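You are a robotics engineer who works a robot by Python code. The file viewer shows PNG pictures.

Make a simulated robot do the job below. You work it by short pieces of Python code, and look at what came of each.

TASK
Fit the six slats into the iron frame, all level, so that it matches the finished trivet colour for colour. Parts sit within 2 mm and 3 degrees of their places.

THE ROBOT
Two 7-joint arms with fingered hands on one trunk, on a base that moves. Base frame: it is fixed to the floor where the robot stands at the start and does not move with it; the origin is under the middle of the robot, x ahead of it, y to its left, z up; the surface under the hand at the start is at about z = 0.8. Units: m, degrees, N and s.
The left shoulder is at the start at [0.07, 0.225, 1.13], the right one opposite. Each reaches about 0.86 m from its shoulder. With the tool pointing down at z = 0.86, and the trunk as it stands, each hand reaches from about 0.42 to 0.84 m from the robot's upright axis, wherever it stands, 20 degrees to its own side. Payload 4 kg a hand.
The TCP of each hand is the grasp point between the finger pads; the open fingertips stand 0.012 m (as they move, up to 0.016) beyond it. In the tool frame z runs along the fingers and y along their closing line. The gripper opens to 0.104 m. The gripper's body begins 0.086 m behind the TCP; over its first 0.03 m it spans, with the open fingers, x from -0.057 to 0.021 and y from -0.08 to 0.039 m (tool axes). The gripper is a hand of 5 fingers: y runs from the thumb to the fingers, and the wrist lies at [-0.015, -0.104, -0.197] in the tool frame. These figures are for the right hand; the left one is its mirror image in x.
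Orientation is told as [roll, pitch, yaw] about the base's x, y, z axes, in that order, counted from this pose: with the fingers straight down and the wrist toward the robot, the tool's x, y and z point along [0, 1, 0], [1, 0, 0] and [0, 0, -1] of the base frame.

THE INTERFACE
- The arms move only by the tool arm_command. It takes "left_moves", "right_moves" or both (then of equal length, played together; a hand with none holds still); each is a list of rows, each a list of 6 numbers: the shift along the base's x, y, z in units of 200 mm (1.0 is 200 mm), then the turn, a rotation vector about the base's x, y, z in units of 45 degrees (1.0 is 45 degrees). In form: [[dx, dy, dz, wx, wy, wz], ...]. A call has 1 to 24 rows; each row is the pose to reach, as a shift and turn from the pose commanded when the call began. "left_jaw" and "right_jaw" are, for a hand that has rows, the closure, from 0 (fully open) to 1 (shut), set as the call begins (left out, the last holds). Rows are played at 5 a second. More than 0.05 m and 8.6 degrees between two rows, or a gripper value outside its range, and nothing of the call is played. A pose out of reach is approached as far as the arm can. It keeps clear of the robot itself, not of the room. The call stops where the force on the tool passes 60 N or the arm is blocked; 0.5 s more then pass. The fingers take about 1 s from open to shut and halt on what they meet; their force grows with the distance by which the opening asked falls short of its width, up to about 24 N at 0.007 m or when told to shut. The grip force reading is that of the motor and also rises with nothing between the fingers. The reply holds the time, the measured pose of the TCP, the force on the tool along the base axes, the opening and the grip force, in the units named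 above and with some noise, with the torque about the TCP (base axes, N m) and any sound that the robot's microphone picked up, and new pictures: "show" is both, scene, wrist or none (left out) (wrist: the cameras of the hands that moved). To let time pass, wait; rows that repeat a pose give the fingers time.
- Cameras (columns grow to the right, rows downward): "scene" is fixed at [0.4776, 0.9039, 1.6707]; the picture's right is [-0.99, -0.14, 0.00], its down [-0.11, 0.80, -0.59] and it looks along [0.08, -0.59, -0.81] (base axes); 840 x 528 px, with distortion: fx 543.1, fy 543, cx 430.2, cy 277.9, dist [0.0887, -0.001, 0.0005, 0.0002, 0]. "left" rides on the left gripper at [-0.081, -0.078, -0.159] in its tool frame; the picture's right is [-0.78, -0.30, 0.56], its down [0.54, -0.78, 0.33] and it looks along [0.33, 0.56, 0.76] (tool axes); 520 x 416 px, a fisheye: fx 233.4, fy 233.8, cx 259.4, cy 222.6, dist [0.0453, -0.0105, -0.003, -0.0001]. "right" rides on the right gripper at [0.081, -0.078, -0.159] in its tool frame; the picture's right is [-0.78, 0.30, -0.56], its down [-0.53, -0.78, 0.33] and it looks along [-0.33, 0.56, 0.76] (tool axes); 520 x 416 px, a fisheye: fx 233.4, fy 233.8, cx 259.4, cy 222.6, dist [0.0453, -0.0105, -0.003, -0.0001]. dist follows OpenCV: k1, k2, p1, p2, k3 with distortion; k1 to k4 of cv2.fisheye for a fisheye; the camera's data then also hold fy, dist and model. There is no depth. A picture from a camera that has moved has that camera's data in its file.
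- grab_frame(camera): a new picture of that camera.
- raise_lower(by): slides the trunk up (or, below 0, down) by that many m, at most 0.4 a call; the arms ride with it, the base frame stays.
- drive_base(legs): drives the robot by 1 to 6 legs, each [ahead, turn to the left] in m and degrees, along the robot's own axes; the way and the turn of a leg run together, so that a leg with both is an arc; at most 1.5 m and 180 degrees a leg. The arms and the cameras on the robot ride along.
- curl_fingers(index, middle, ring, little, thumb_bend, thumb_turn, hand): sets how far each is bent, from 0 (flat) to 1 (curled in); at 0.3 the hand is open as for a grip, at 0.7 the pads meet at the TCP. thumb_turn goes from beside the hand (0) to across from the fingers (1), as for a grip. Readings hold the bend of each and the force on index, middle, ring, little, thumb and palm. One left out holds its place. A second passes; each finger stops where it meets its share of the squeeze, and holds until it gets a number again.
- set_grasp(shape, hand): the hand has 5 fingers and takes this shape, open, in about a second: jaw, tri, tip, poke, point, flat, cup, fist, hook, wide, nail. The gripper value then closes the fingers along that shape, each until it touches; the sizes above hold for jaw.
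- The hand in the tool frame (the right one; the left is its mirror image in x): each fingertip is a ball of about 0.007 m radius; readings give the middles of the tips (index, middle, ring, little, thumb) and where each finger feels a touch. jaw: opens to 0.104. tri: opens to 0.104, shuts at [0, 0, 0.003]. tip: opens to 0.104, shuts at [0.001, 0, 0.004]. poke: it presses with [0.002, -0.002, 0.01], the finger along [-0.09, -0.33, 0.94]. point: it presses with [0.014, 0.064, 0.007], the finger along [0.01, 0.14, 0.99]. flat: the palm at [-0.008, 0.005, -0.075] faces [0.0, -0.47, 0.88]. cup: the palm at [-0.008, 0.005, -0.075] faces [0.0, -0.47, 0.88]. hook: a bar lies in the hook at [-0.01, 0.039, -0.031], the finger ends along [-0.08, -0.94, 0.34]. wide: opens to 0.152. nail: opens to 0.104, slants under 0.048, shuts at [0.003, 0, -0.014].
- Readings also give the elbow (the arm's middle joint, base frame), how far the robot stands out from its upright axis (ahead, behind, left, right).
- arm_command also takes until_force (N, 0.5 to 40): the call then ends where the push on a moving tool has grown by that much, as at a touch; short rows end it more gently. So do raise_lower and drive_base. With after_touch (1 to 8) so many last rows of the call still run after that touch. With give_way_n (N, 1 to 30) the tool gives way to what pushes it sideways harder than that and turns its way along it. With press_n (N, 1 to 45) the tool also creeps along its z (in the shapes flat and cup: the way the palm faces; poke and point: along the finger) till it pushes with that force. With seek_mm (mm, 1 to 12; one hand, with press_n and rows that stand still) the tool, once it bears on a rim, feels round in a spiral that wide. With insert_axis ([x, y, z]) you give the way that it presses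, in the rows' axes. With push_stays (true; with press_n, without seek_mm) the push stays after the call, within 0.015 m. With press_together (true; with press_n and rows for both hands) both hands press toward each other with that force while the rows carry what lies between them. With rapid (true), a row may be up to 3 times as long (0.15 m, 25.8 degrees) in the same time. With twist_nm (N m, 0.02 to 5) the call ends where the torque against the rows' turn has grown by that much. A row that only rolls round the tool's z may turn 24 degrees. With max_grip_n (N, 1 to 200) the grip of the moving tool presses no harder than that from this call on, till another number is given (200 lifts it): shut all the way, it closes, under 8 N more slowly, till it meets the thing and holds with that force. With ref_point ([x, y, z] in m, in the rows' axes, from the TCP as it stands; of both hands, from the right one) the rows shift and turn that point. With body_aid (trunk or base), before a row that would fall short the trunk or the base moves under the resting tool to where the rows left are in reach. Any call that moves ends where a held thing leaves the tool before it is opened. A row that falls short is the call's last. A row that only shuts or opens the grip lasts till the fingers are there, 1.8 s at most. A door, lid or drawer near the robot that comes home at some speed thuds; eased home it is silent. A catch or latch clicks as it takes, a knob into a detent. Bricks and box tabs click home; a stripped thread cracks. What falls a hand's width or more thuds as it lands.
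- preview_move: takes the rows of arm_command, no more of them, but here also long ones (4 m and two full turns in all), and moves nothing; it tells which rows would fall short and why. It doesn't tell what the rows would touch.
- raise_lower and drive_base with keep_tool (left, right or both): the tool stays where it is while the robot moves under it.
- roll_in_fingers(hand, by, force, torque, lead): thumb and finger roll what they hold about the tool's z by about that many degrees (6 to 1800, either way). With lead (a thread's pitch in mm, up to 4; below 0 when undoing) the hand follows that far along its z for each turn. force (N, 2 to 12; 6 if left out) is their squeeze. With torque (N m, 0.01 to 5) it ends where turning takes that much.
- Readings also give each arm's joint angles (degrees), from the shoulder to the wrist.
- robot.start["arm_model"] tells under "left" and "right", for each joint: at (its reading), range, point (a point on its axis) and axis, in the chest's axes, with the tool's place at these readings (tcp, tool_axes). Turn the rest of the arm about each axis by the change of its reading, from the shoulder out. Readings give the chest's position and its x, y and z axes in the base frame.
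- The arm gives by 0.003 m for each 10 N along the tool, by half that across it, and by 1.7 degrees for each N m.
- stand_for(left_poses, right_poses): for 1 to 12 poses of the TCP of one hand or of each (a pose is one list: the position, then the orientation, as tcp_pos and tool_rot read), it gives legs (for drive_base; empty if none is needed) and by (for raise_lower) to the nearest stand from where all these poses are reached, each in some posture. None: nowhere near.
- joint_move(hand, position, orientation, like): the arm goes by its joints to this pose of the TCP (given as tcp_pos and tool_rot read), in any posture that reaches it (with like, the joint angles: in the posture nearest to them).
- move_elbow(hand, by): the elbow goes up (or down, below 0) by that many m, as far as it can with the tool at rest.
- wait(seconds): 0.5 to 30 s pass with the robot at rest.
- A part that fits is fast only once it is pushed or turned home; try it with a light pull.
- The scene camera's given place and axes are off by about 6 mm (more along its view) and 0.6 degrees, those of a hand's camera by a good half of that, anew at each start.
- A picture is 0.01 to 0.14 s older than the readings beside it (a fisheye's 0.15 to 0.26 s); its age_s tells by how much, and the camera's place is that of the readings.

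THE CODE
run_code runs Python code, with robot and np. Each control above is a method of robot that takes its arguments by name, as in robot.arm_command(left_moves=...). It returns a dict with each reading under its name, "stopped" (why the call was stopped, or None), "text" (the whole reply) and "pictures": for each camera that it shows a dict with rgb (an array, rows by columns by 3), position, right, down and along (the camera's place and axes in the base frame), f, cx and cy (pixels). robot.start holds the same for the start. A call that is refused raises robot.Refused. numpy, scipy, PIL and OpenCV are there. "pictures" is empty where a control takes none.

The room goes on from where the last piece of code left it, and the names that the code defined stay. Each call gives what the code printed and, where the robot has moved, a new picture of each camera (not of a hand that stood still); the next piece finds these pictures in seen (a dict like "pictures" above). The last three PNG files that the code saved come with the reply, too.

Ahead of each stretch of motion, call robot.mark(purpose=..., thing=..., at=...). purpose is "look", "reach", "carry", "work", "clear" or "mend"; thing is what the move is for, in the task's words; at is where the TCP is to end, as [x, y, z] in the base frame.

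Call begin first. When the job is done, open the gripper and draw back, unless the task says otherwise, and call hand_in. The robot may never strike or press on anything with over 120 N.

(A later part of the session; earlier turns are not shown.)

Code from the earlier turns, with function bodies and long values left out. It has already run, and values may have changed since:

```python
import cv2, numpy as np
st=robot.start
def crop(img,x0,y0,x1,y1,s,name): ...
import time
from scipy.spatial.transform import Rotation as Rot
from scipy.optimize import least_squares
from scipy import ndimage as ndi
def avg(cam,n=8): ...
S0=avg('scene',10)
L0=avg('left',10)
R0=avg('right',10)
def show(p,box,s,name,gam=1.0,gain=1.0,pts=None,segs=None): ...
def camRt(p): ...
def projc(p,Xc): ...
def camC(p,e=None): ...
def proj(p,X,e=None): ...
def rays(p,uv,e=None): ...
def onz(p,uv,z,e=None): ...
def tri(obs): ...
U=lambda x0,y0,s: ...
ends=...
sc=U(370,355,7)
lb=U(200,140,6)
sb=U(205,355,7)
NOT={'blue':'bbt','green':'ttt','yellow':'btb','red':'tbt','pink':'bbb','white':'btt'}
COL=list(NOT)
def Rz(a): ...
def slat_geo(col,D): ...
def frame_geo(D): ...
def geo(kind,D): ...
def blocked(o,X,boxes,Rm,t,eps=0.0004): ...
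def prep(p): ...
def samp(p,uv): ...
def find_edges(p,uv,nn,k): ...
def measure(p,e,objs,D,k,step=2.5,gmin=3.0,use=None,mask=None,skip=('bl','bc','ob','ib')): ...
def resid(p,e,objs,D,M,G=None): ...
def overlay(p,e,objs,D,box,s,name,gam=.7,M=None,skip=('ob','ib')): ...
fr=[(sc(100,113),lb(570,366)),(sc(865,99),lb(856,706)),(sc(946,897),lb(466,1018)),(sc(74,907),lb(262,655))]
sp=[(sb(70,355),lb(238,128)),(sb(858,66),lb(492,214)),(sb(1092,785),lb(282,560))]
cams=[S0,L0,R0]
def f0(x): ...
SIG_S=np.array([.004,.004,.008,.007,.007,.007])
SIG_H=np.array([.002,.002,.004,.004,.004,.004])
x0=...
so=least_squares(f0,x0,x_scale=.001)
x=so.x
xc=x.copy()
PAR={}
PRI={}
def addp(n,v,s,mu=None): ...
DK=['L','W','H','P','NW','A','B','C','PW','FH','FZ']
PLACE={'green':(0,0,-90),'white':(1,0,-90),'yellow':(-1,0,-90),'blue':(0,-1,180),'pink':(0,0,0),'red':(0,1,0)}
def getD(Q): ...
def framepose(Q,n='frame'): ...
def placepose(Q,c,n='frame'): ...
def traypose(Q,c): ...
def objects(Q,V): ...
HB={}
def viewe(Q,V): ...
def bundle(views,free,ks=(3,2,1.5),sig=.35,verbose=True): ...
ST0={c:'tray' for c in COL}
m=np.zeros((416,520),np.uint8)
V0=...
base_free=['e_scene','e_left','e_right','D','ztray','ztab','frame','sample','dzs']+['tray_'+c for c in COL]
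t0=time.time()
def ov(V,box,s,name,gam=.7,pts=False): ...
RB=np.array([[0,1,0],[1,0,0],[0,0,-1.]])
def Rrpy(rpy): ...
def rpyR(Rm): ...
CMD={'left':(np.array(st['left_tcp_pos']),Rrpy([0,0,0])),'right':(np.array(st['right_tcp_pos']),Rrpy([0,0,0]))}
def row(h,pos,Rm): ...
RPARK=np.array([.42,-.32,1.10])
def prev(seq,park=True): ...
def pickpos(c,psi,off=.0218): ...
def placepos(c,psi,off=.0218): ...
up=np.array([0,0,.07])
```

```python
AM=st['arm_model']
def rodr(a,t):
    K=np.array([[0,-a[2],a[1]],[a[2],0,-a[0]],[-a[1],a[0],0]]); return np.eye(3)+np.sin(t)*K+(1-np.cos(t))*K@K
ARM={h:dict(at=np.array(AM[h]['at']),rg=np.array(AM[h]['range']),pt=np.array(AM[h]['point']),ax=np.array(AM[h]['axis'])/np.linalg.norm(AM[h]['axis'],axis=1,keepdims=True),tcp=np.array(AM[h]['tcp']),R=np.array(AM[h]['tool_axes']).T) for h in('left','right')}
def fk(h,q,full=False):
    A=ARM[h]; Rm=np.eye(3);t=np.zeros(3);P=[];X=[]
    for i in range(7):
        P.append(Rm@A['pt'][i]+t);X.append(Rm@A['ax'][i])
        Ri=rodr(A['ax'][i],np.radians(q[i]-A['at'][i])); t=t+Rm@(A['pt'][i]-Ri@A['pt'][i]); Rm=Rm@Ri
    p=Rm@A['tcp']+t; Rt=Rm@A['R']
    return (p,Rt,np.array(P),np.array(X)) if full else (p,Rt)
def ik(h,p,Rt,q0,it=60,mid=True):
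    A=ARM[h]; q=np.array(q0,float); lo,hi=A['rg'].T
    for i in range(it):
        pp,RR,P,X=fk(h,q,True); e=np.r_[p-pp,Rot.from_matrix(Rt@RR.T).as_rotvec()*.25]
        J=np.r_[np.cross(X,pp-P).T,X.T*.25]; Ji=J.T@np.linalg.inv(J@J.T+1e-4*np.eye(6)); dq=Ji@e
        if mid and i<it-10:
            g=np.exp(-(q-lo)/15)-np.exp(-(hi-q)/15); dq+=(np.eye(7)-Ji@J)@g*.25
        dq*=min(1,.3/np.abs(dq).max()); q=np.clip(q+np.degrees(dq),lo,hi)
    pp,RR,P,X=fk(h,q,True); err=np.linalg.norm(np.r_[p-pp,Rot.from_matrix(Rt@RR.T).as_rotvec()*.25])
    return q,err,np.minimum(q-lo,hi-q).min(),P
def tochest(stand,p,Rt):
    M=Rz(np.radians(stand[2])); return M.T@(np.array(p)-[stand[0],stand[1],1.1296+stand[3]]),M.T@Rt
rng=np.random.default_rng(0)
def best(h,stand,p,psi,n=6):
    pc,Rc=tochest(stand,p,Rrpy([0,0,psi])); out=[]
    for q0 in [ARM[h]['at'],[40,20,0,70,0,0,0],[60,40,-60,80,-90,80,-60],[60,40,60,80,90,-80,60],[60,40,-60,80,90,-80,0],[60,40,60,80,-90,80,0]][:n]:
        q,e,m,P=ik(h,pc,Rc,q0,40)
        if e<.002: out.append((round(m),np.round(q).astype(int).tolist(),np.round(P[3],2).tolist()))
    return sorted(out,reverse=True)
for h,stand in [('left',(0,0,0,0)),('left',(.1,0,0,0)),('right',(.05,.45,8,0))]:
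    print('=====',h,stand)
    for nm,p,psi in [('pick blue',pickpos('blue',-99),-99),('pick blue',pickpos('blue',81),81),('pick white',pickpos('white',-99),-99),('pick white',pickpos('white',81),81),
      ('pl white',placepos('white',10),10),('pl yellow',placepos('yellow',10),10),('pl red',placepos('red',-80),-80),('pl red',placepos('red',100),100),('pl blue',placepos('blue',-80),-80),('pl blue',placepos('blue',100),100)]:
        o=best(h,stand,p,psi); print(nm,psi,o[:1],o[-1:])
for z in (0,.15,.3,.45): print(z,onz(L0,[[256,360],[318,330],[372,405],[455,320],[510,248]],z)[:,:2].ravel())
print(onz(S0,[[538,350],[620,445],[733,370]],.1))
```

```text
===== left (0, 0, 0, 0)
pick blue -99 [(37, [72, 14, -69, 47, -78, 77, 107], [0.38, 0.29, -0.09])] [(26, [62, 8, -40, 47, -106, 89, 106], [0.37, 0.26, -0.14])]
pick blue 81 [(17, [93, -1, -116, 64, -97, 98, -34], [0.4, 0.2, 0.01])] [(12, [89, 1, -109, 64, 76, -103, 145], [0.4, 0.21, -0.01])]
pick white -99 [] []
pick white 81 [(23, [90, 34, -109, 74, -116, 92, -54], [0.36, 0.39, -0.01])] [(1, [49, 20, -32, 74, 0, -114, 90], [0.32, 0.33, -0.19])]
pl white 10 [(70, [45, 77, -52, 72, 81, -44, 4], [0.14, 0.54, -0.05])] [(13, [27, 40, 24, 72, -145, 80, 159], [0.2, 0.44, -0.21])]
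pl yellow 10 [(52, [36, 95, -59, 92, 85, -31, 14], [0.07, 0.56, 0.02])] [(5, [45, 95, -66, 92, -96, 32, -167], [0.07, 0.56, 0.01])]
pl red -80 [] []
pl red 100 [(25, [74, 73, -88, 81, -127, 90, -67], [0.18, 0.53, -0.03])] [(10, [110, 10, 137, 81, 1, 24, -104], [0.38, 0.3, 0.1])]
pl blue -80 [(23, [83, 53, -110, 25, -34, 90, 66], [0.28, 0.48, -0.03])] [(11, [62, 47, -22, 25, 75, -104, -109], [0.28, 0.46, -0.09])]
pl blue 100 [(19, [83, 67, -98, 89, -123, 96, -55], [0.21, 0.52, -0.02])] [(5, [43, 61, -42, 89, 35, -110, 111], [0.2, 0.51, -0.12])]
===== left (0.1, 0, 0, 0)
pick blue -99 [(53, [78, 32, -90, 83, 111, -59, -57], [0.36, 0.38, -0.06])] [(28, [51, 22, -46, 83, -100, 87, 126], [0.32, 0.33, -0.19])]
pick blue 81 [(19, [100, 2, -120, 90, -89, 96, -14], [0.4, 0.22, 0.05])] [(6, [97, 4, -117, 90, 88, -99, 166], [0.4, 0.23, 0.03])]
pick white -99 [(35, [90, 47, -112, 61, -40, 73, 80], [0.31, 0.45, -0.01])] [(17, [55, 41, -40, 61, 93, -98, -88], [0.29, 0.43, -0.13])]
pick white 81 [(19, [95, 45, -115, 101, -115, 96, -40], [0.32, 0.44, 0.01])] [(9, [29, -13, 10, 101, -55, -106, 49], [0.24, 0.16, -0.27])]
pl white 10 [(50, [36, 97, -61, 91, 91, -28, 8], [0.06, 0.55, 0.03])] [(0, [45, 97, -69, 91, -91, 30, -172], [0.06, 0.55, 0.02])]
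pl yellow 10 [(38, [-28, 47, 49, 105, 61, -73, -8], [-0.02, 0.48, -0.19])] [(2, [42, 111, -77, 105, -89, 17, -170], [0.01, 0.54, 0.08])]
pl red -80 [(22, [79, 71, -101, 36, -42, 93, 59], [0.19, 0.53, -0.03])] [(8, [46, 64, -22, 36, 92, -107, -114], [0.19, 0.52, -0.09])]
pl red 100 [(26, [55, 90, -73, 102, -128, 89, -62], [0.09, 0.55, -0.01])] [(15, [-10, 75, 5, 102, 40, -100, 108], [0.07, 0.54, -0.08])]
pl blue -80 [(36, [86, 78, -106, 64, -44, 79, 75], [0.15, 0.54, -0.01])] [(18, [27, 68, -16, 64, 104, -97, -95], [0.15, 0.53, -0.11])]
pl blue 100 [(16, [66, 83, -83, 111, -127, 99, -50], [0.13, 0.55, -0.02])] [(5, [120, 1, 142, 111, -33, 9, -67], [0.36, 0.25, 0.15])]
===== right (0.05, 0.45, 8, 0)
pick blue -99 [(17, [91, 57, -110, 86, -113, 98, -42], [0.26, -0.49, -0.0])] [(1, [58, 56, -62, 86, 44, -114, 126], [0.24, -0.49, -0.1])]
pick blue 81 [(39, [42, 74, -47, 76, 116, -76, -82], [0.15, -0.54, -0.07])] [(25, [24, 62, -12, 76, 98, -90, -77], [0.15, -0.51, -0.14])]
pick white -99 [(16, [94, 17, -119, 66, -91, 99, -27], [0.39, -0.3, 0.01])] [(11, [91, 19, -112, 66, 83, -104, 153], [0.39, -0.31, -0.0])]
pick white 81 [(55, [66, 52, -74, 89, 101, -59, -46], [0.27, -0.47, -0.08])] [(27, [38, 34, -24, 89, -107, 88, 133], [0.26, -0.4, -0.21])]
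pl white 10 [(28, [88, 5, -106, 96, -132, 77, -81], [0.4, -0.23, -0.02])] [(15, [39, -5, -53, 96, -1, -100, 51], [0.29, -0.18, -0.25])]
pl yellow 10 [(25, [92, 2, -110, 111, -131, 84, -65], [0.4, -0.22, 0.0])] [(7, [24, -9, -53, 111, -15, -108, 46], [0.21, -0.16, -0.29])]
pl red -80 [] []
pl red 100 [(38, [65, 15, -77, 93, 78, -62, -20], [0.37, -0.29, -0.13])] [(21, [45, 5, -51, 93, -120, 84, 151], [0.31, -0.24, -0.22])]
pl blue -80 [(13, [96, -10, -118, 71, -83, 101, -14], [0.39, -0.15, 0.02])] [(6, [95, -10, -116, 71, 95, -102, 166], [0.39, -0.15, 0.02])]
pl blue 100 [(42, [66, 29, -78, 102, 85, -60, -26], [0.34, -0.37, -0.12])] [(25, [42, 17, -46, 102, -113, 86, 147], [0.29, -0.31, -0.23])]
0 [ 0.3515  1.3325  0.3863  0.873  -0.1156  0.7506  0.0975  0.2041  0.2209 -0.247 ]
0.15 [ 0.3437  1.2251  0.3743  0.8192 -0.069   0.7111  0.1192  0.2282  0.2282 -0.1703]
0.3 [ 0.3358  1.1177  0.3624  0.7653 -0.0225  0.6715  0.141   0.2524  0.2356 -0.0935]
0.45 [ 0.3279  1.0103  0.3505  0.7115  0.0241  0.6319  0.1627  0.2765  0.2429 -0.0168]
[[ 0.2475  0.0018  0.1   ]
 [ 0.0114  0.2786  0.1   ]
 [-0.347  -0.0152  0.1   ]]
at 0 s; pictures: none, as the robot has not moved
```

```python
def prev2(seq,stand=(0,0,0)):
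    M=Rz(np.radians(stand[2])); L=[]
    for s in seq:
        L.append(row('left',M.T@(np.array(s[:3])-[stand[0],stand[1],0]),Rrpy([0,0,s[3]-stand[2]])))
    try:
        r=robot.preview_move(left_moves=L,right_moves=[row('right',RPARK,Rrpy([0,0,0]))]*len(L)); print('   ',r['text'].split('\n')[0][:200])
    except robot.Refused as e: print('REF',e)
def job(c,a,b,short=False):
    p=pickpos(c,a); q=placepos(c,b)
    s=[[*(p+up*.5),a]]
    if abs(a-b)>150: s.append([*((p+q)/2+up*.5),(a+b)/2])
    return s+[[*(q+up*.5),b]]
def chain(js):
    s=[]
    for j in js:
        n=job(*j)
        if s and abs(s[-1][3]-n[0][3])>150: s.append(list((np.array(s[-1])+n[0])/2))
        s+=n
    return s
for stand in [(0,0,0),(.09,0,0),(.08,.08,0)]:
    print('=====',stand)
    for js in [[('green',-99,10),('red',-99,-80),('white',81,10)],[('green',-99,10),('red',81,100),('white',81,10)],[('green',-99,10),('white',81,10),('blue',81,-80)],[('green',-99,10),('blue',-99,100)],[('blue',81,-80),('yellow',-99,10),('pink',-99,-80)],[('yellow',-99,10),('pink',-99,-80)]]:
        print(js); prev2(chain(js),stand)
```

```text
===== (0, 0, 0)
[('green', -99, 10), ('red', -99, -80), ('white', 81, 10)]
    left hand would fall short: row 1, 2, 3, 4, 5, 6, 7 (row 1: joint 1, 2 at its end (1 is at the shoulder); short by 0.091 m and 16.0 degrees; another posture of the arm reaches the last pose; with body
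[('green', -99, 10), ('red', 81, 100), ('white', 81, 10)]
    left hand would fall short: row 1, 2, 3, 4, 5, 6 (row 1: joint 1, 2 at its end (1 is at the shoulder); short by 0.091 m and 16.0 degrees; another posture of the arm reaches the last pose; with body_ai
[('green', -99, 10), ('white', 81, 10), ('blue', 81, -80)]
    left hand would fall short: row 1, 2, 3, 4, 5, 6, 7 (row 1: joint 1, 2 at its end (1 is at the shoulder); short by 0.091 m and 16.0 degrees; another posture of the arm reaches the last pose; with body
[('green', -99, 10), ('blue', -99, 100)]
    left hand would fall short: row 1, 2, 3, 4 (row 1: joint 1, 2 at its end (1 is at the shoulder); short by 0.091 m and 16.0 degrees; another posture of the arm reaches the last pose; with body_aid the 
[('blue', 81, -80), ('yellow', -99, 10), ('pink', -99, -80)]
    left hand would fall short: row 1, 2, 3, 4, 5, 6, 7 (row 1: joint 1, 2 at its end (1 is at the shoulder); short by 0.175 m and 25.0 degrees; no clear posture reaches the last pose from here; it does w
[('yellow', -99, 10), ('pink', -99, -80)]
    left hand would fall short: row 1, 2, 3, 4 (row 1: joint 1, 2, 5 at its end (1 is at the shoulder); short by 0.081 m and 15.0 degrees; no clear posture reaches the last pose from here; it does with th
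===== (0.09, 0, 0)
[('green', -99, 10), ('red', -99, -80), ('white', 81, 10)]
    every row is in reach
[('green', -99, 10), ('red', 81, 100), ('white', 81, 10)]
    every row is in reach
[('green', -99, 10), ('white', 81, 10), ('blue', 81, -80)]
    every row is in reach
[('green', -99, 10), ('blue', -99, 100)]
    every row is in reach
[('blue', 81, -80), ('yellow', -99, 10), ('pink', -99, -80)]
    left hand would fall short: row 1, 2, 4, 6 (row 1: joint 1, 2 at its end (1 is at the shoulder); short by 0.152 m and 23.0 degrees; another posture of the arm reaches the last pose; with body_aid the 
[('yellow', -99, 10), ('pink', -99, -80)]
    every row is in reach
===== (0.08, 0.08, 0)
[('green', -99, 10), ('red', -99, -80), ('white', 81, 10)]
    left hand would fall short: row 1, 2, 3, 4, 6, 7 (row 1: joint 1, 2 at its end (1 is at the shoulder); short by 0.083 m and 14.0 degrees; another posture of the arm reaches the last pose; with body_ai
[('green', -99, 10), ('red', 81, 100), ('white', 81, 10)]
    left hand would fall short: row 1, 2, 3, 4, 5, 6 (row 1: joint 1, 2 at its end (1 is at the shoulder); short by 0.083 m and 14.0 degrees; another posture of the arm reaches the last pose; with body_ai
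[('green', -99, 10), ('white', 81, 10), ('blue', 81, -80)]
    left hand would fall short: row 1, 2, 3, 4, 5, 6, 7 (row 1: joint 1, 2 at its end (1 is at the shoulder); short by 0.083 m and 14.0 degrees; another posture of the arm reaches the last pose; with body
[('green', -99, 10), ('blue', -99, 100)]
    left hand would fall short: row 1, 2, 3, 4 (row 1: joint 1, 2 at its end (1 is at the shoulder); short by 0.083 m and 14.0 degrees; another posture of the arm reaches the last pose; with body_aid the 
[('blue', 81, -80), ('yellow', -99, 10), ('pink', -99, -80)]
    left hand would fall short: row 1, 2, 4, 5, 6 (row 1: joint 1, 2 at its end (1 is at the shoulder); short by 0.219 m and 30.0 degrees; another posture of the arm reaches the last pose; with body_aid t
[('yellow', -99, 10), ('pink', -99, -80)]
    left hand would fall short: row 1, 2, 3, 4 (row 1: joint 1, 2 at its end (1 is at the shoulder); short by 0.058 m and 10.0 degrees; another posture of the arm reaches the last pose; with body_aid the
at 0 s; pictures: scene
```

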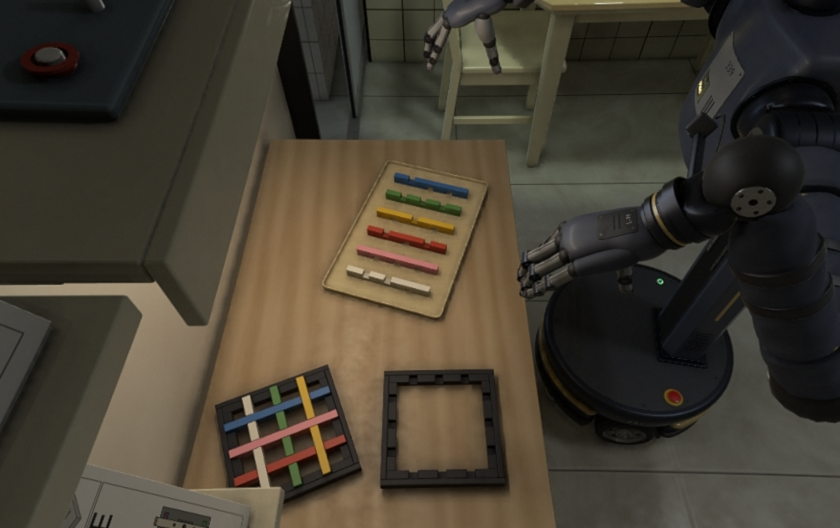

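```python
robot.mark(purpose='reach',thing='green slat',at=[float(v) for v in pickpos('green',-99)])
r=robot.set_grasp(shape='tip',hand='left'); print(r['text'])
r=robot.drive_base(legs=[[0.09,0]]); print(r['text'])
L1=avg('left',8); R1=avg('right',8); S1=avg('scene',4)
print(L1['position'],R1['position'])
```

```text
t: 0.9
left_tcp_pos: [0.3613, 0.4918, 1.1267]
left_tool_rot: [-0.1, 0.0, -0.1]
left_ft_force: [0.6, -0.2, -0.1]
left_torque: [0.01, 0.03, -0.01]
left_finger_gap: 0.1031
left_gripper_force: 0.0
left_shape: tip
left_bend: [0.31, 0.9, 0.92, 0.92, 0.3, 0.97]
left_finger forces: [0.0, 0.1, 0.1, 0.1, 0.1, 0.0]
left_fingertips: [[-0.0014, 0.0578, 0.0034], [0.0081, -0.0035, -0.0427], [0.0247, -0.008, -0.05], [0.0359, -0.0087, -0.0556], [-0.0006, -0.059, 0.0021]]
left_joint angles: [-1.2, 77.2, 54.4, 112.3, 86.3, -108.0, 12.3]
left_elbow: [0.0809, 0.5502, 1.0748]
right_tcp_pos: [0.555, 0.0301, 1.0965]
right_tool_rot: [0.0, 0.0, 0.0]
right_ft_force: [-0.3, 0.0, -0.4]
right_torque: [0.01, -0.01, -0.01]
right_finger_gap: 0.1038
right_gripper_force: 0.1
right_shape: jaw
right_bend: [0.3, 0.3, 0.3, 0.3, 0.3, 0.97]
right_finger forces: [0.1, 0.0, 0.0, 0.1, 0.0, 0.0]
right_fingertips: [[0.0053, 0.058, 0.0027], [-0.0111, 0.0585, 0.0041], [-0.0283, 0.0595, 0.0], [-0.0427, 0.0572, -0.0189], [0.0002, -0.0584, 0.0014]]
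right_joint angles: [100.6, 11.8, -74.0, 90.7, -116.1, 99.4, -107.0]
right_elbow: [0.3886, -0.2734, 1.1943]
trunk travel left (down, up): [-0.625, 0.315]
robot x, y, heading: [0.0005, -0.0037, 0.0]
stands out: [0.631, 0.27, 0.613, 0.34]
chest position: [-0.0006, 0.0003, 1.1296]
chest axes: [[1.0, 0.0, -0.0001], [0.0, 1.0, -0.0002], [0.0001, 0.0002, 1.0]]
t: 2.6
left_tcp_pos: [0.4498, 0.4931, 1.1275]
left_tool_rot: [-0.1, 0.0, -0.1]
left_ft_force: [-0.4, 0.6, 0.2]
left_torque: [0.01, -0.03, 0.0]
left_finger_gap: 0.104
left_gripper_force: 0.1
left_shape: tip
left_bend: [0.3, 0.93, 0.95, 0.96, 0.3, 0.97]
left_finger forces: [0.1, 0.0, 0.0, 0.0, 0.0, 0.0]
left_fingertips: [[-0.0001, 0.0575, 0.0017], [0.0093, -0.0036, -0.0461], [0.0252, -0.0069, -0.0556], [0.0366, -0.0082, -0.0613], [-0.0001, -0.0601, 0.002]]
left_joint angles: [-1.2, 77.2, 54.4, 112.2, 86.3, -108.0, 12.3]
left_elbow: [0.1693, 0.549, 1.0727]
right_tcp_pos: [0.6424, 0.0302, 1.0968]
right_tool_rot: [0.0, 0.0, 0.0]
right_ft_force: [-1.2, 0.2, 0.3]
right_torque: [0.02, -0.02, -0.03]
right_finger_gap: 0.1036
right_gripper_force: 0.0
right_shape: jaw
right_bend: [0.3, 0.3, 0.3, 0.3, 0.3, 0.97]
right_finger forces: [0.0, 0.1, 0.0, 0.0, 0.1, 0.1]
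right_fingertips: [[0.0053, 0.058, 0.0027], [-0.0111, 0.0585, 0.0041], [-0.0283, 0.0595, 0.0], [-0.0427, 0.0572, -0.0189], [0.0002, -0.0584, 0.0014]]
right_joint angles: [100.6, 11.8, -74.0, 90.6, -116.1, 99.4, -107.1]
right_elbow: [0.4794, -0.2741, 1.1964]
trunk travel left (down, up): [-0.625, 0.315]
robot x, y, heading: [0.0903, -0.0016, 0.1]
stands out: [0.63, 0.27, 0.613, 0.34]
chest position: [0.0877, 0.0006, 1.13]
chest axes: [[1.0, 0.0, 0.0011], [0.0, 1.0, -0.0001], [-0.0011, 0.0001, 1.0]]
[0.3713 0.4106 1.2866] [0.5639 0.1109 1.2544]
at 3 s; pictures: scene, right, left
```

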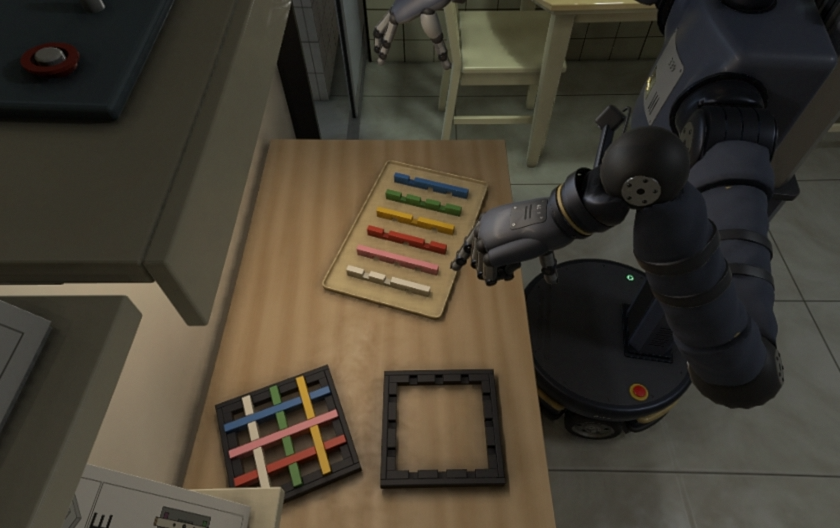

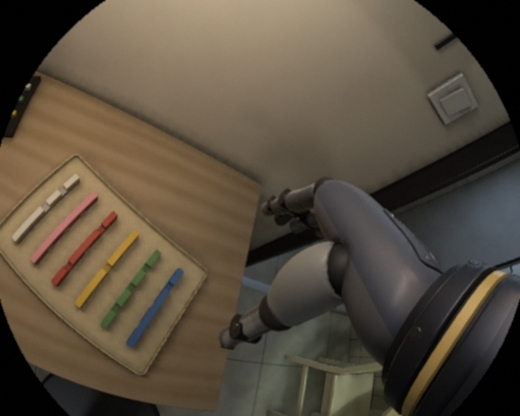

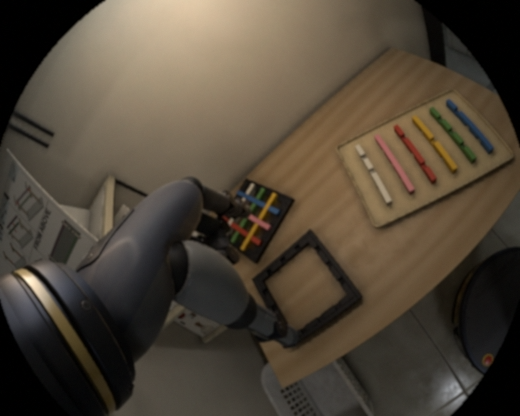

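```python
LOG=[r]
for p in (L0,L1,seen['left']): print(p['position'],p['right'],p['down'],p['along'])
Rc0,tc0=camRt(L0); Rt0=Rrpy(st['left_tool_rot'])
print('cam in tool',Rt0.T@(tc0-np.array(st['left_tcp_pos'])),(Rc0@Rt0))
Rc1,tc1=camRt(L1); Rt1=Rrpy(r['left_tool_rot'])
print('cam in tool',Rt1.T@(tc1-np.array(r['left_tcp_pos'])),(Rc1@Rt1))
print(repr(r['left_tcp_pos']),repr(r['left_tool_rot']),repr(r['left_joint angles']))
CMD['left']=(np.array([.4490,.4922,1.127]),Rrpy([0,0,0])); CMD['right']=(np.array(r['right_tcp_pos']),Rrpy([0,0,0]))
from scipy.interpolate import CubicSpline, PchipInterpolator
def path(h,wps,step=.04,ang=7.5,n=None,ease=True):
    """wps: list of [x,y,z,yaw] (or with roll,pitch,yaw); smooth rows from the commanded pose"""
    p0,R0_=CMD[h]; e0=rpyR(R0_)
    W=[np.r_[p0,e0]]+[np.r_[w[:3],0,0,w[3]] if len(w)==4 else np.array(w,float) for w in wps]; W=np.array(W,float)
    d=np.maximum(np.linalg.norm(np.diff(W[:,:3],axis=0),axis=1)/step,np.linalg.norm(np.diff(W[:,3:],axis=0),axis=1)/ang)+1e-6
    s=np.r_[0,np.cumsum(d)]; f=PchipInterpolator(s,W)
    ss=np.linspace(0,s[-1],600); Q=f(ss)
    dd=np.maximum(np.linalg.norm(np.diff(Q[:,:3],axis=0),axis=1)/step,np.linalg.norm(np.diff(Q[:,3:],axis=0),axis=1)/ang)
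    c=np.r_[0,np.cumsum(dd+1e-9)]
    if n is None: n=int(np.ceil(c[-1]))+(1 if ease else 0)
    w=np.ones(n)
    if ease and n>=4: w[0]=.6;w[-1]=.4
    u=np.cumsum(w)/w.sum()*c[-1]
    return f(np.interp(u,c,ss))
def rows(h,Q): return [row(h,q[:3],Rrpy(q[3:])) for q in Q]
g=pickpos('green',-99)
QL=path('left',[[.53,.38,.99,-35],[g[0]-.01,g[1]+.03,.905,-92],[g[0],g[1],.885,-99]])
QR=path('right',[[.56,-.2,1.10,0],[.48,-.34,1.10,0]],n=len(QL))
print(len(QL)); print(QL); print(QR[:,:3])
print(robot.preview_move(left_moves=rows('left',QL),right_moves=rows('right',QR))['text'])
```

```text
[0.2839 0.4112 1.2867] [-0.2959 -0.7772 -0.5553] [-0.7773  0.5338 -0.3329] [ 0.5551  0.3332 -0.7621]
[0.3713 0.4106 1.2866] [-0.2953 -0.7762 -0.557 ] [-0.7762  0.5349 -0.3338] [ 0.5569  0.3337 -0.7606]
[0.3713 0.4106 1.2866] [-0.2953 -0.7762 -0.557 ] [-0.7762  0.5349 -0.3338] [ 0.5569  0.3337 -0.7606]
cam in tool [-0.081  -0.0774 -0.16  ] [[-0.7768 -0.2945  0.5567]
 [ 0.533  -0.7783  0.3319]
 [ 0.3355  0.5546  0.7615]]
cam in tool [-0.0829 -0.0784 -0.159 ] [[-0.7758 -0.294   0.5583]
 [ 0.5341 -0.7772  0.3328]
 [ 0.336   0.5564  0.7599]]
[0.4498, 0.4931, 1.1275] [-0.1, 0.0, -0.1] [-1.2, 77.2, 54.4, 112.2, 86.3, -108.0, 12.3]
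15
[[  0.4586   0.4817   1.1087   0.       0.      -3.761 ]
 [  0.4745   0.4631   1.0787   0.       0.     -10.1238]
 [  0.4903   0.4427   1.05     0.       0.     -16.7129]
 [  0.5062   0.4198   1.0232   0.       0.     -23.6727]
 [  0.5218   0.3947   1.0002   0.       0.     -30.9218]
 [  0.5362   0.3682   0.9832   0.       0.     -38.1733]
 [  0.5497   0.3393   0.9702   0.       0.     -45.4247]
 [  0.5626   0.3085   0.9598   0.       0.     -52.6762]
 [  0.5749   0.2763   0.9509   0.       0.     -59.9276]
 [  0.5868   0.2432   0.9426   0.       0.     -67.1791]
 [  0.5982   0.2099   0.9338   0.       0.     -74.4305]
 [  0.6095   0.1767   0.9237   0.       0.     -81.682 ]
 [  0.6205   0.1443   0.9112   0.       0.     -88.9334]
 [  0.6312   0.113    0.8937   0.       0.     -96.1638]
 [  0.6351   0.1009   0.885    0.       0.     -99.    ]]
[[ 0.6381  0.0133  1.0972]
 [ 0.6303 -0.0146  1.0977]
 [ 0.6218 -0.0424  1.0983]
 [ 0.6126 -0.0699  1.0988]
 [ 0.6027 -0.0972  1.0992]
 [ 0.5922 -0.1242  1.0995]
 [ 0.5813 -0.1511  1.0998]
 [ 0.5699 -0.1778  1.1   ]
 [ 0.558  -0.2043  1.1   ]
 [ 0.5454 -0.2304  1.1   ]
 [ 0.5317 -0.256   1.1   ]
 [ 0.5173 -0.2812  1.1   ]
 [ 0.5021 -0.3059  1.1   ]
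 [ 0.4864 -0.3303  1.1   ]
 [ 0.48   -0.34    1.1   ]]
every row is in reach
left fingertips at the last pose, as now bent (base frame): [[0.628, 0.043, 0.883], [0.646, 0.102, 0.932], [0.663, 0.104, 0.94], [0.674, 0.103, 0.946], [0.646, 0.16, 0.883]]
right fingertips at the last pose, as now bent (base frame): [[0.54, -0.334, 1.096], [0.541, -0.351, 1.095], [0.541, -0.368, 1.099], [0.539, -0.383, 1.118], [0.423, -0.34, 1.097]]
at 3 s; pictures: scene
```

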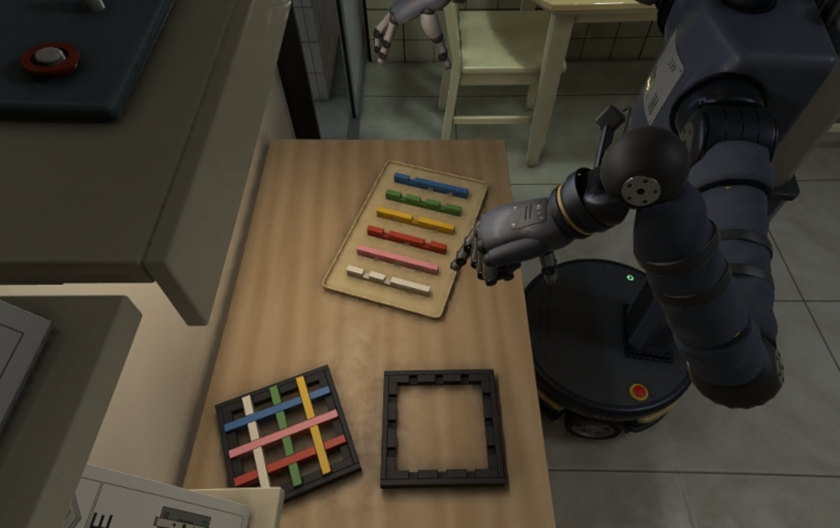

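```python
RCT=(Rc0@Rt0+Rc1@Rt1)/2; u_,s_,v_=np.linalg.svd(RCT); RCT=u_@v_; TCT=np.array([-.081,-.078,-.159])
def toolof(p):
    Rc,tc=camRt(p); Rt=Rc.T@RCT; return Rt,tc-Rt@TCT
def brief(r):
    LOG.append(r)
    ks=['stopped','t','left_tcp_pos','left_tool_rot','left_ft_force','left_torque','left_finger_gap','left_gripper_force','left_finger forces','left_joint angles','left_elbow','chest position']
    print('; '.join(f"{k.replace('left_','')}={r.get(k)}" for k in ks)); f=r['left_fingertips']; print('  tips',f[0],f[4])
    known=set(st.keys()); ex={k:v for k,v in r.items() if k not in known}
    if ex: print('  extra',ex)
def go(Q,QR=None,**kw):
    a=dict(left_moves=rows('left',Q))
    if QR is not None: a['right_moves']=rows('right',QR)
    r=robot.arm_command(**a,**kw); brief(r)
    CMD['left']=(np.array(Q[-1][:3]),Rrpy(Q[-1][3:]))
    if QR is not None: CMD['right']=(np.array(QR[-1][:3]),Rrpy(QR[-1][3:]))
    return r
def snap(n=8):
    time.sleep(.4); p=avg('left',n); Rt,tt=toolof(p); print('cam-tool',np.round(tt*1000,2),np.round(rpyR(Rt),2),' cmd',np.round(CMD['left'][0]*1000,2),np.round(rpyR(CMD['left'][1]),2),'std',np.round(p['std']*1000,2)); return p
r=go(QL,QR,left_jaw=.67)
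L2=snap()
```

```text
stopped=None; t=6.6; tcp_pos=[0.6362, 0.1004, 0.8835]; tool_rot=[-0.2, -0.2, -99.2]; ft_force=[-0.4, -0.9, 1.3]; torque=[-0.02, 0.0, 0.02]; finger_gap=0.0347; gripper_force=0.0; finger forces=[0.0, 0.0, 0.0, 0.1, 0.0, 0.0]; joint angles=[56.0, 25.1, -40.9, 81.2, 84.9, -94.2, -56.5]; elbow=[0.4208, 0.3525, 0.9745]; chest position=[0.0886, 0.0004, 1.1292]
  tips [0.0001, 0.0245, 0.0047] [0.0001, -0.0249, 0.0025]
  extra {"left joints allow a turn about the tool's z of": [120.0, -210.0], "right joints allow a turn about the tool's z of": [40.0, -30.0]}
cam-tool [636.39 101.36 885.17] [ -0.13  -0.18 -99.24]  cmd [635.13 100.89 885.  ] [  0.   0. -99.] std [0. 0. 0.]
at 7 s; pictures: scene, right, left
```

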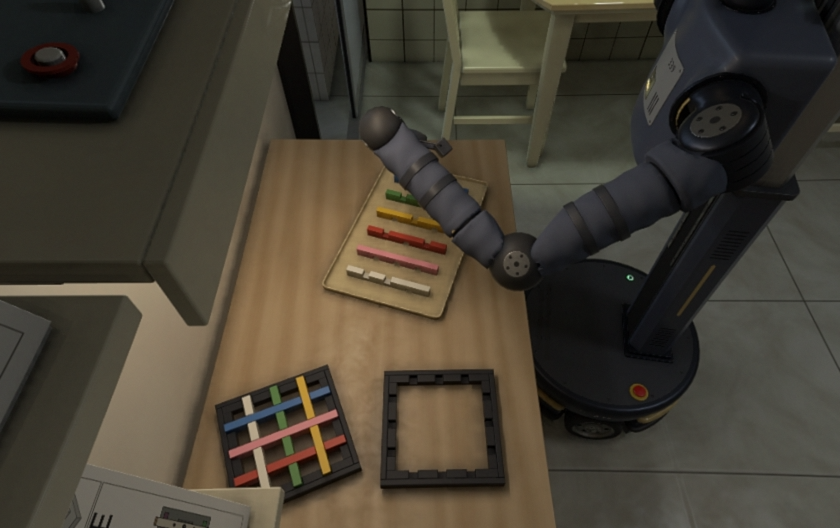

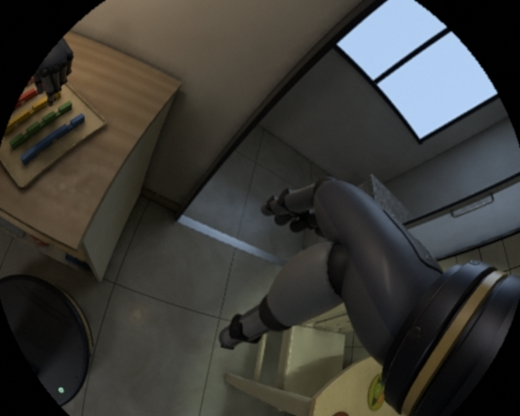

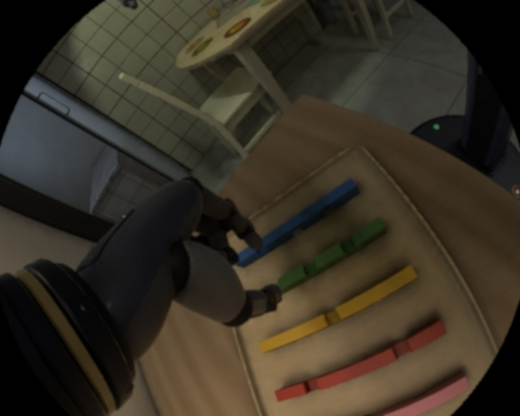

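```python
def polymask(*polys):
    m=np.zeros((416,520),np.uint8)
    for P in polys: cv2.fillPoly(m,[np.array(P)],1)
    return m>0
BODY=[[0,255],[70,250],[160,178],[195,172],[238,197],[268,240],[263,254],[243,250],[243,266],[246,287],[280,279],[288,298],[280,313],[232,332],[175,306],[140,365],[135,416],[0,416]]
HM=polymask(BODY)
L2['mask']=HM; L1['mask']=L0['mask']|polymask([[215,260],[270,300],[300,325],[305,350],[285,355],[200,320]])
JS=[.0003,.0003,.0003,.001,.001,.001]
def mkview(name,p,state,use=None,**kw):
    addp('j'+name,np.zeros(6),JS); return dict(name=name,cam='left',p=p,state=dict(state),use=use,j='j'+name,tool=toolof(p),**kw)
VL1=mkview('L1',L1,ST0,sample=True); VL2=mkview('L2',L2,ST0,use=COL)
VR1=dict(cam='right',p=R1,state=ST0,use=COL)
ov(VL2,(220,140,500,416),4,'a.png',.55)
bundle([VL2],['e_left','ztray'],ks=(5,3,2))
VA=V0+[VL1,VR1,VL2]
bundle(VA,base_free+['jL1','jL2'],ks=(2,1.5))
ov(VL2,(220,140,500,416),4,'b.png',.55)
show(L2,(220,160,400,340),6,'c.png',gam=.55,pts=proj(L2,np.array([r['left_fingertips'][0],r['left_fingertips'][4]])@VL2['tool'][0].T+VL2['tool'][1],viewe(PAR,VL2)))
```

```text
e_left [ 1.17 -1.9  -0.13  4.14  0.85  1.22] +- [1.5  0.97 2.05 1.49 1.95 1.31]
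ztray [812.41] +- [2.66]
L2 541 med 0.15 [0. 0. 0. 0. 0. 0.]
e_scene [  1.89  -3.36   6.7  -11.16  -9.67 -21.69] +- [1.88 1.93 2.29 1.32 1.72 1.38]
e_left [ 0.4  -0.26  3.   -2.12  1.23 -2.47] +- [1.12 0.98 1.55 1.3  1.34 1.33]
e_right [ 1.43 -0.18  1.65  8.44  3.19  2.2 ] +- [1.28 1.23 1.77 1.9  2.58 1.87]
D [166.38  11.94  19.61  43.56  13.19  92.69  71.33  84.49  13.89  13.44   0.69] +- [0.46 0.05 0.7  0.12 0.26 0.23 0.19 0.28 0.27 2.81 2.81]
ztray [810.19] +- [2.22]
ztab [810.93] +- [3.57]
frame [508.23 577.22 179.37] +- [0.83 0.87 1.84]
sample [743.95 633.74 551.6 ] +- [1.31 1.1  1.78]
dzs [2.59] +- [0.87]
tray_blue [ 608.9    51.48 -150.94] +- [0.8  0.71 2.2 ]
tray_green [ 616.45  104.34 -150.13] +- [0.8  0.63 2.05]
tray_yellow [ 624.5   157.25 -148.87] +- [0.81 0.58 1.62]
tray_red [ 632.35  210.33 -148.69] +- [0.83 0.55 1.69]
tray_pink [ 640.94  263.41 -148.66] +- [1.03 0.56 2.12]
tray_white [ 648.69  316.35 -149.08] +- [0.93 0.6  2.49]
scene 1471 med 0.13 
left 558 med 0.17 
right 379 med 0.17 
L1 672 med 0.17 [ 0.02  0.02  0.71 -0.82 -0.56  0.24]
right 424 med 0.15 
L2 540 med 0.12 [-0.09 -0.09 -0.19 -0.   -0.27 -0.33]
at 7 s; pictures: a.png, b.png, c.png
```

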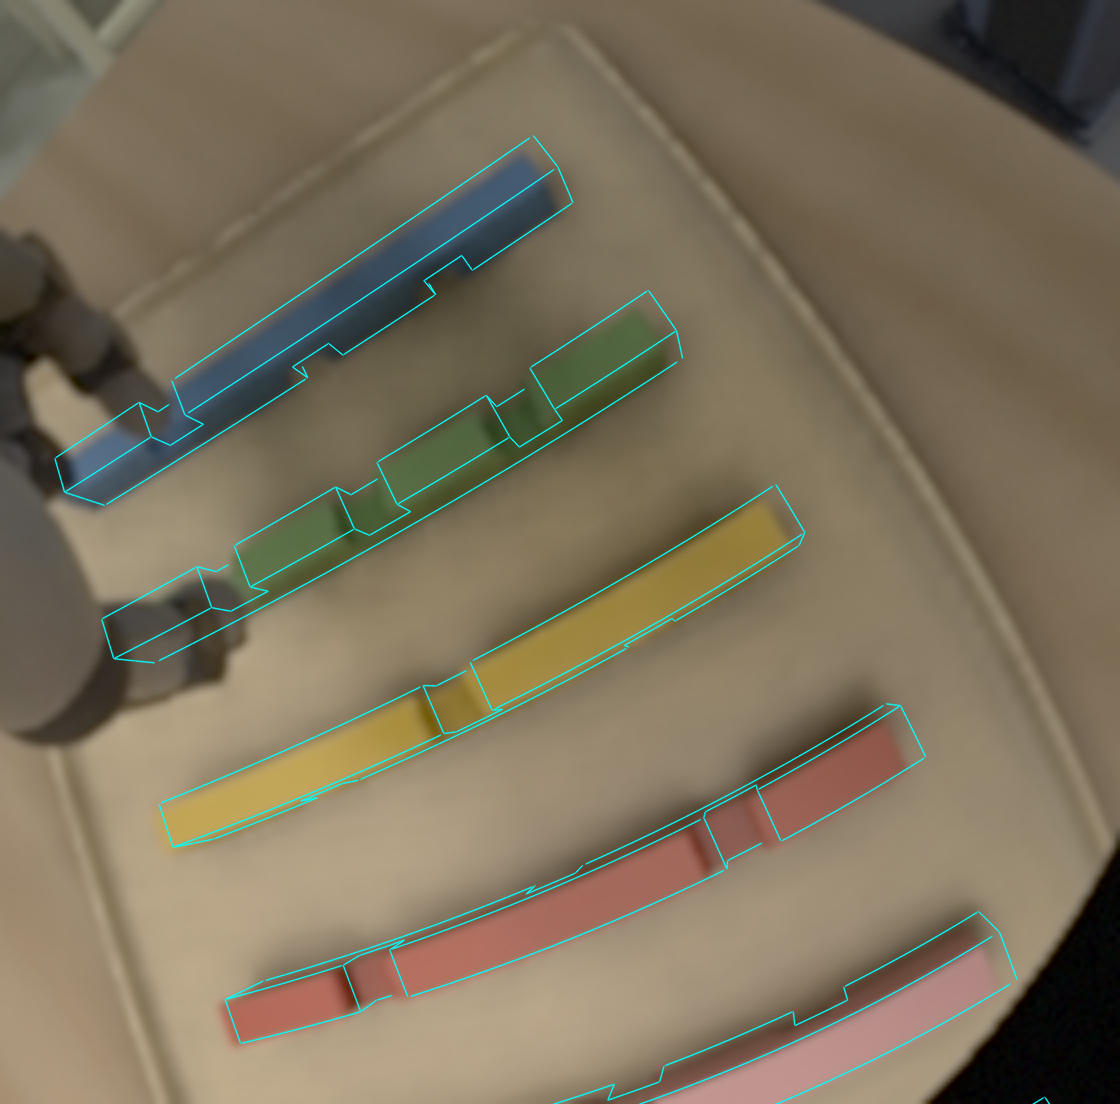

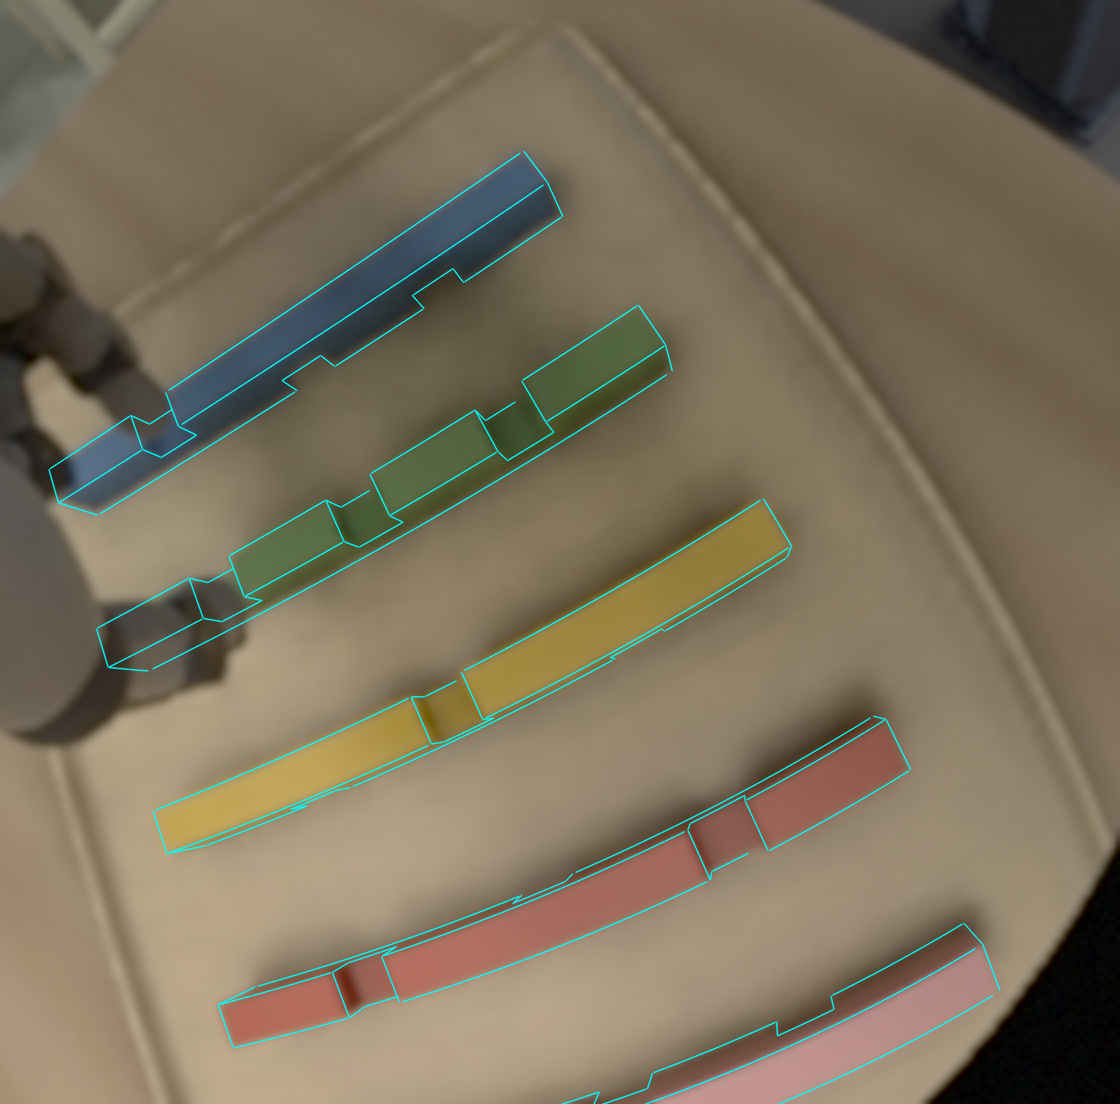

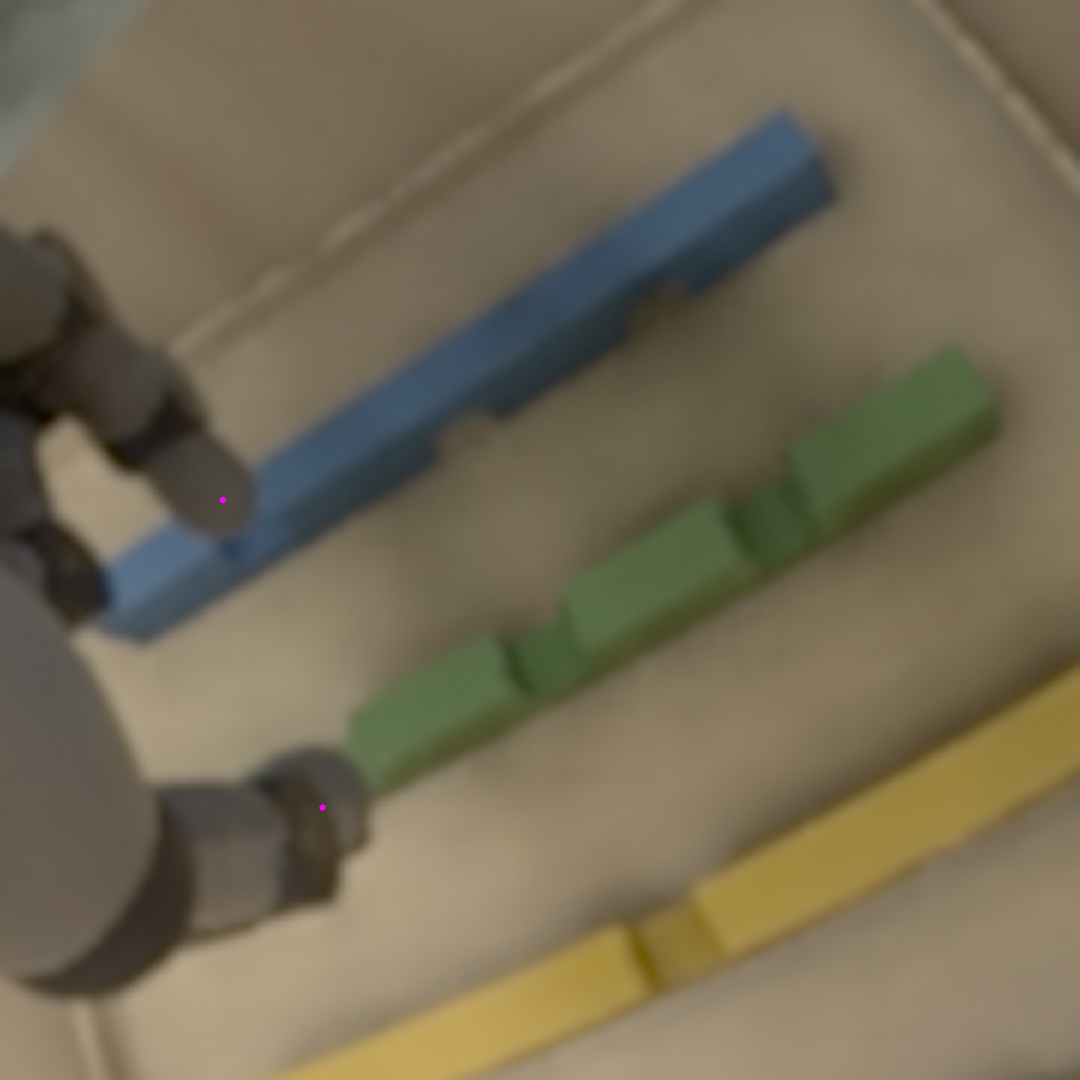

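```python
def sync(p): Rt,tt=toolof(p); CMD['left']=(tt,Rt)
sync(L2)
def grasp_pose(c,psi0,below=.006):
    Ro,to=traypose(PAR,c); a=np.degrees(PAR['tray_'+c][2]); psi=a-90 if psi0<0 else a+90
    Dd=getD(PAR); p=to+Rrpy([0,0,psi])[:,0]*Dd['P']/2; p[2]=to[2]+Dd['H']-below+.0035
    return [*p,psi]
gp=grasp_pose('green',-99); print(gp)
robot.mark(purpose='reach',thing='green slat',at=[float(v) for v in gp[:3]])
Q=path('left',[[gp[0],gp[1],gp[2]+.025,gp[3]],gp],step=.016); print(Q)
r=go(Q)
L3=snap(); L3['mask']=HM
VL3=mkview('L3',L3,ST0,use=COL)
ov(VL3,(220,110,500,416),4,'a.png',.55)
```

```text
[np.float64(0.6379875505924255), np.float64(0.10107808939673829), np.float64(0.8272999022285547), np.float64(-98.60200438069785)]
[[  0.637    0.1013   0.8765  -0.0776  -0.1095 -98.988 ]
 [  0.6378   0.1011   0.862   -0.0147  -0.0208 -98.6752]
 [  0.638    0.1011   0.8476   0.       0.     -98.602 ]
 [  0.638    0.1011   0.8331   0.       0.     -98.602 ]
 [  0.638    0.1011   0.8273   0.       0.     -98.602 ]]
stopped=None; t=8.1; tcp_pos=[0.6373, 0.0984, 0.8362]; tool_rot=[0.5, -0.3, -98.4]; ft_force=[-2.6, -1.1, 13.0]; torque=[-0.32, 0.07, -0.04]; finger_gap=0.0351; gripper_force=0.0; finger forces=[13.0, 0.0, 0.1, 0.0, 0.1, 0.0]; joint angles=[51.7, 24.8, -42.0, 79.1, 82.2, -89.5, -60.6]; elbow=[0.4099, 0.3497, 0.9515]; chest position=[0.0894, -0.0, 1.1295]
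  tips [0.0002, 0.0216, 0.003] [0.0001, -0.0249, 0.0025]
  extra {'left_touch': [[-0.003, 0.0233, 0.0112], None, None, None, None], "left joints allow a turn about the tool's z of": [120.0, -140.0]}
cam-tool [636.89  97.43 834.92] [  0.28  -0.38 -98.5 ]  cmd [637.99 101.08 827.3 ] [  0.    0.  -98.6] std [0. 0. 0.]
at 8 s; pictures: scene, left, a.png
```

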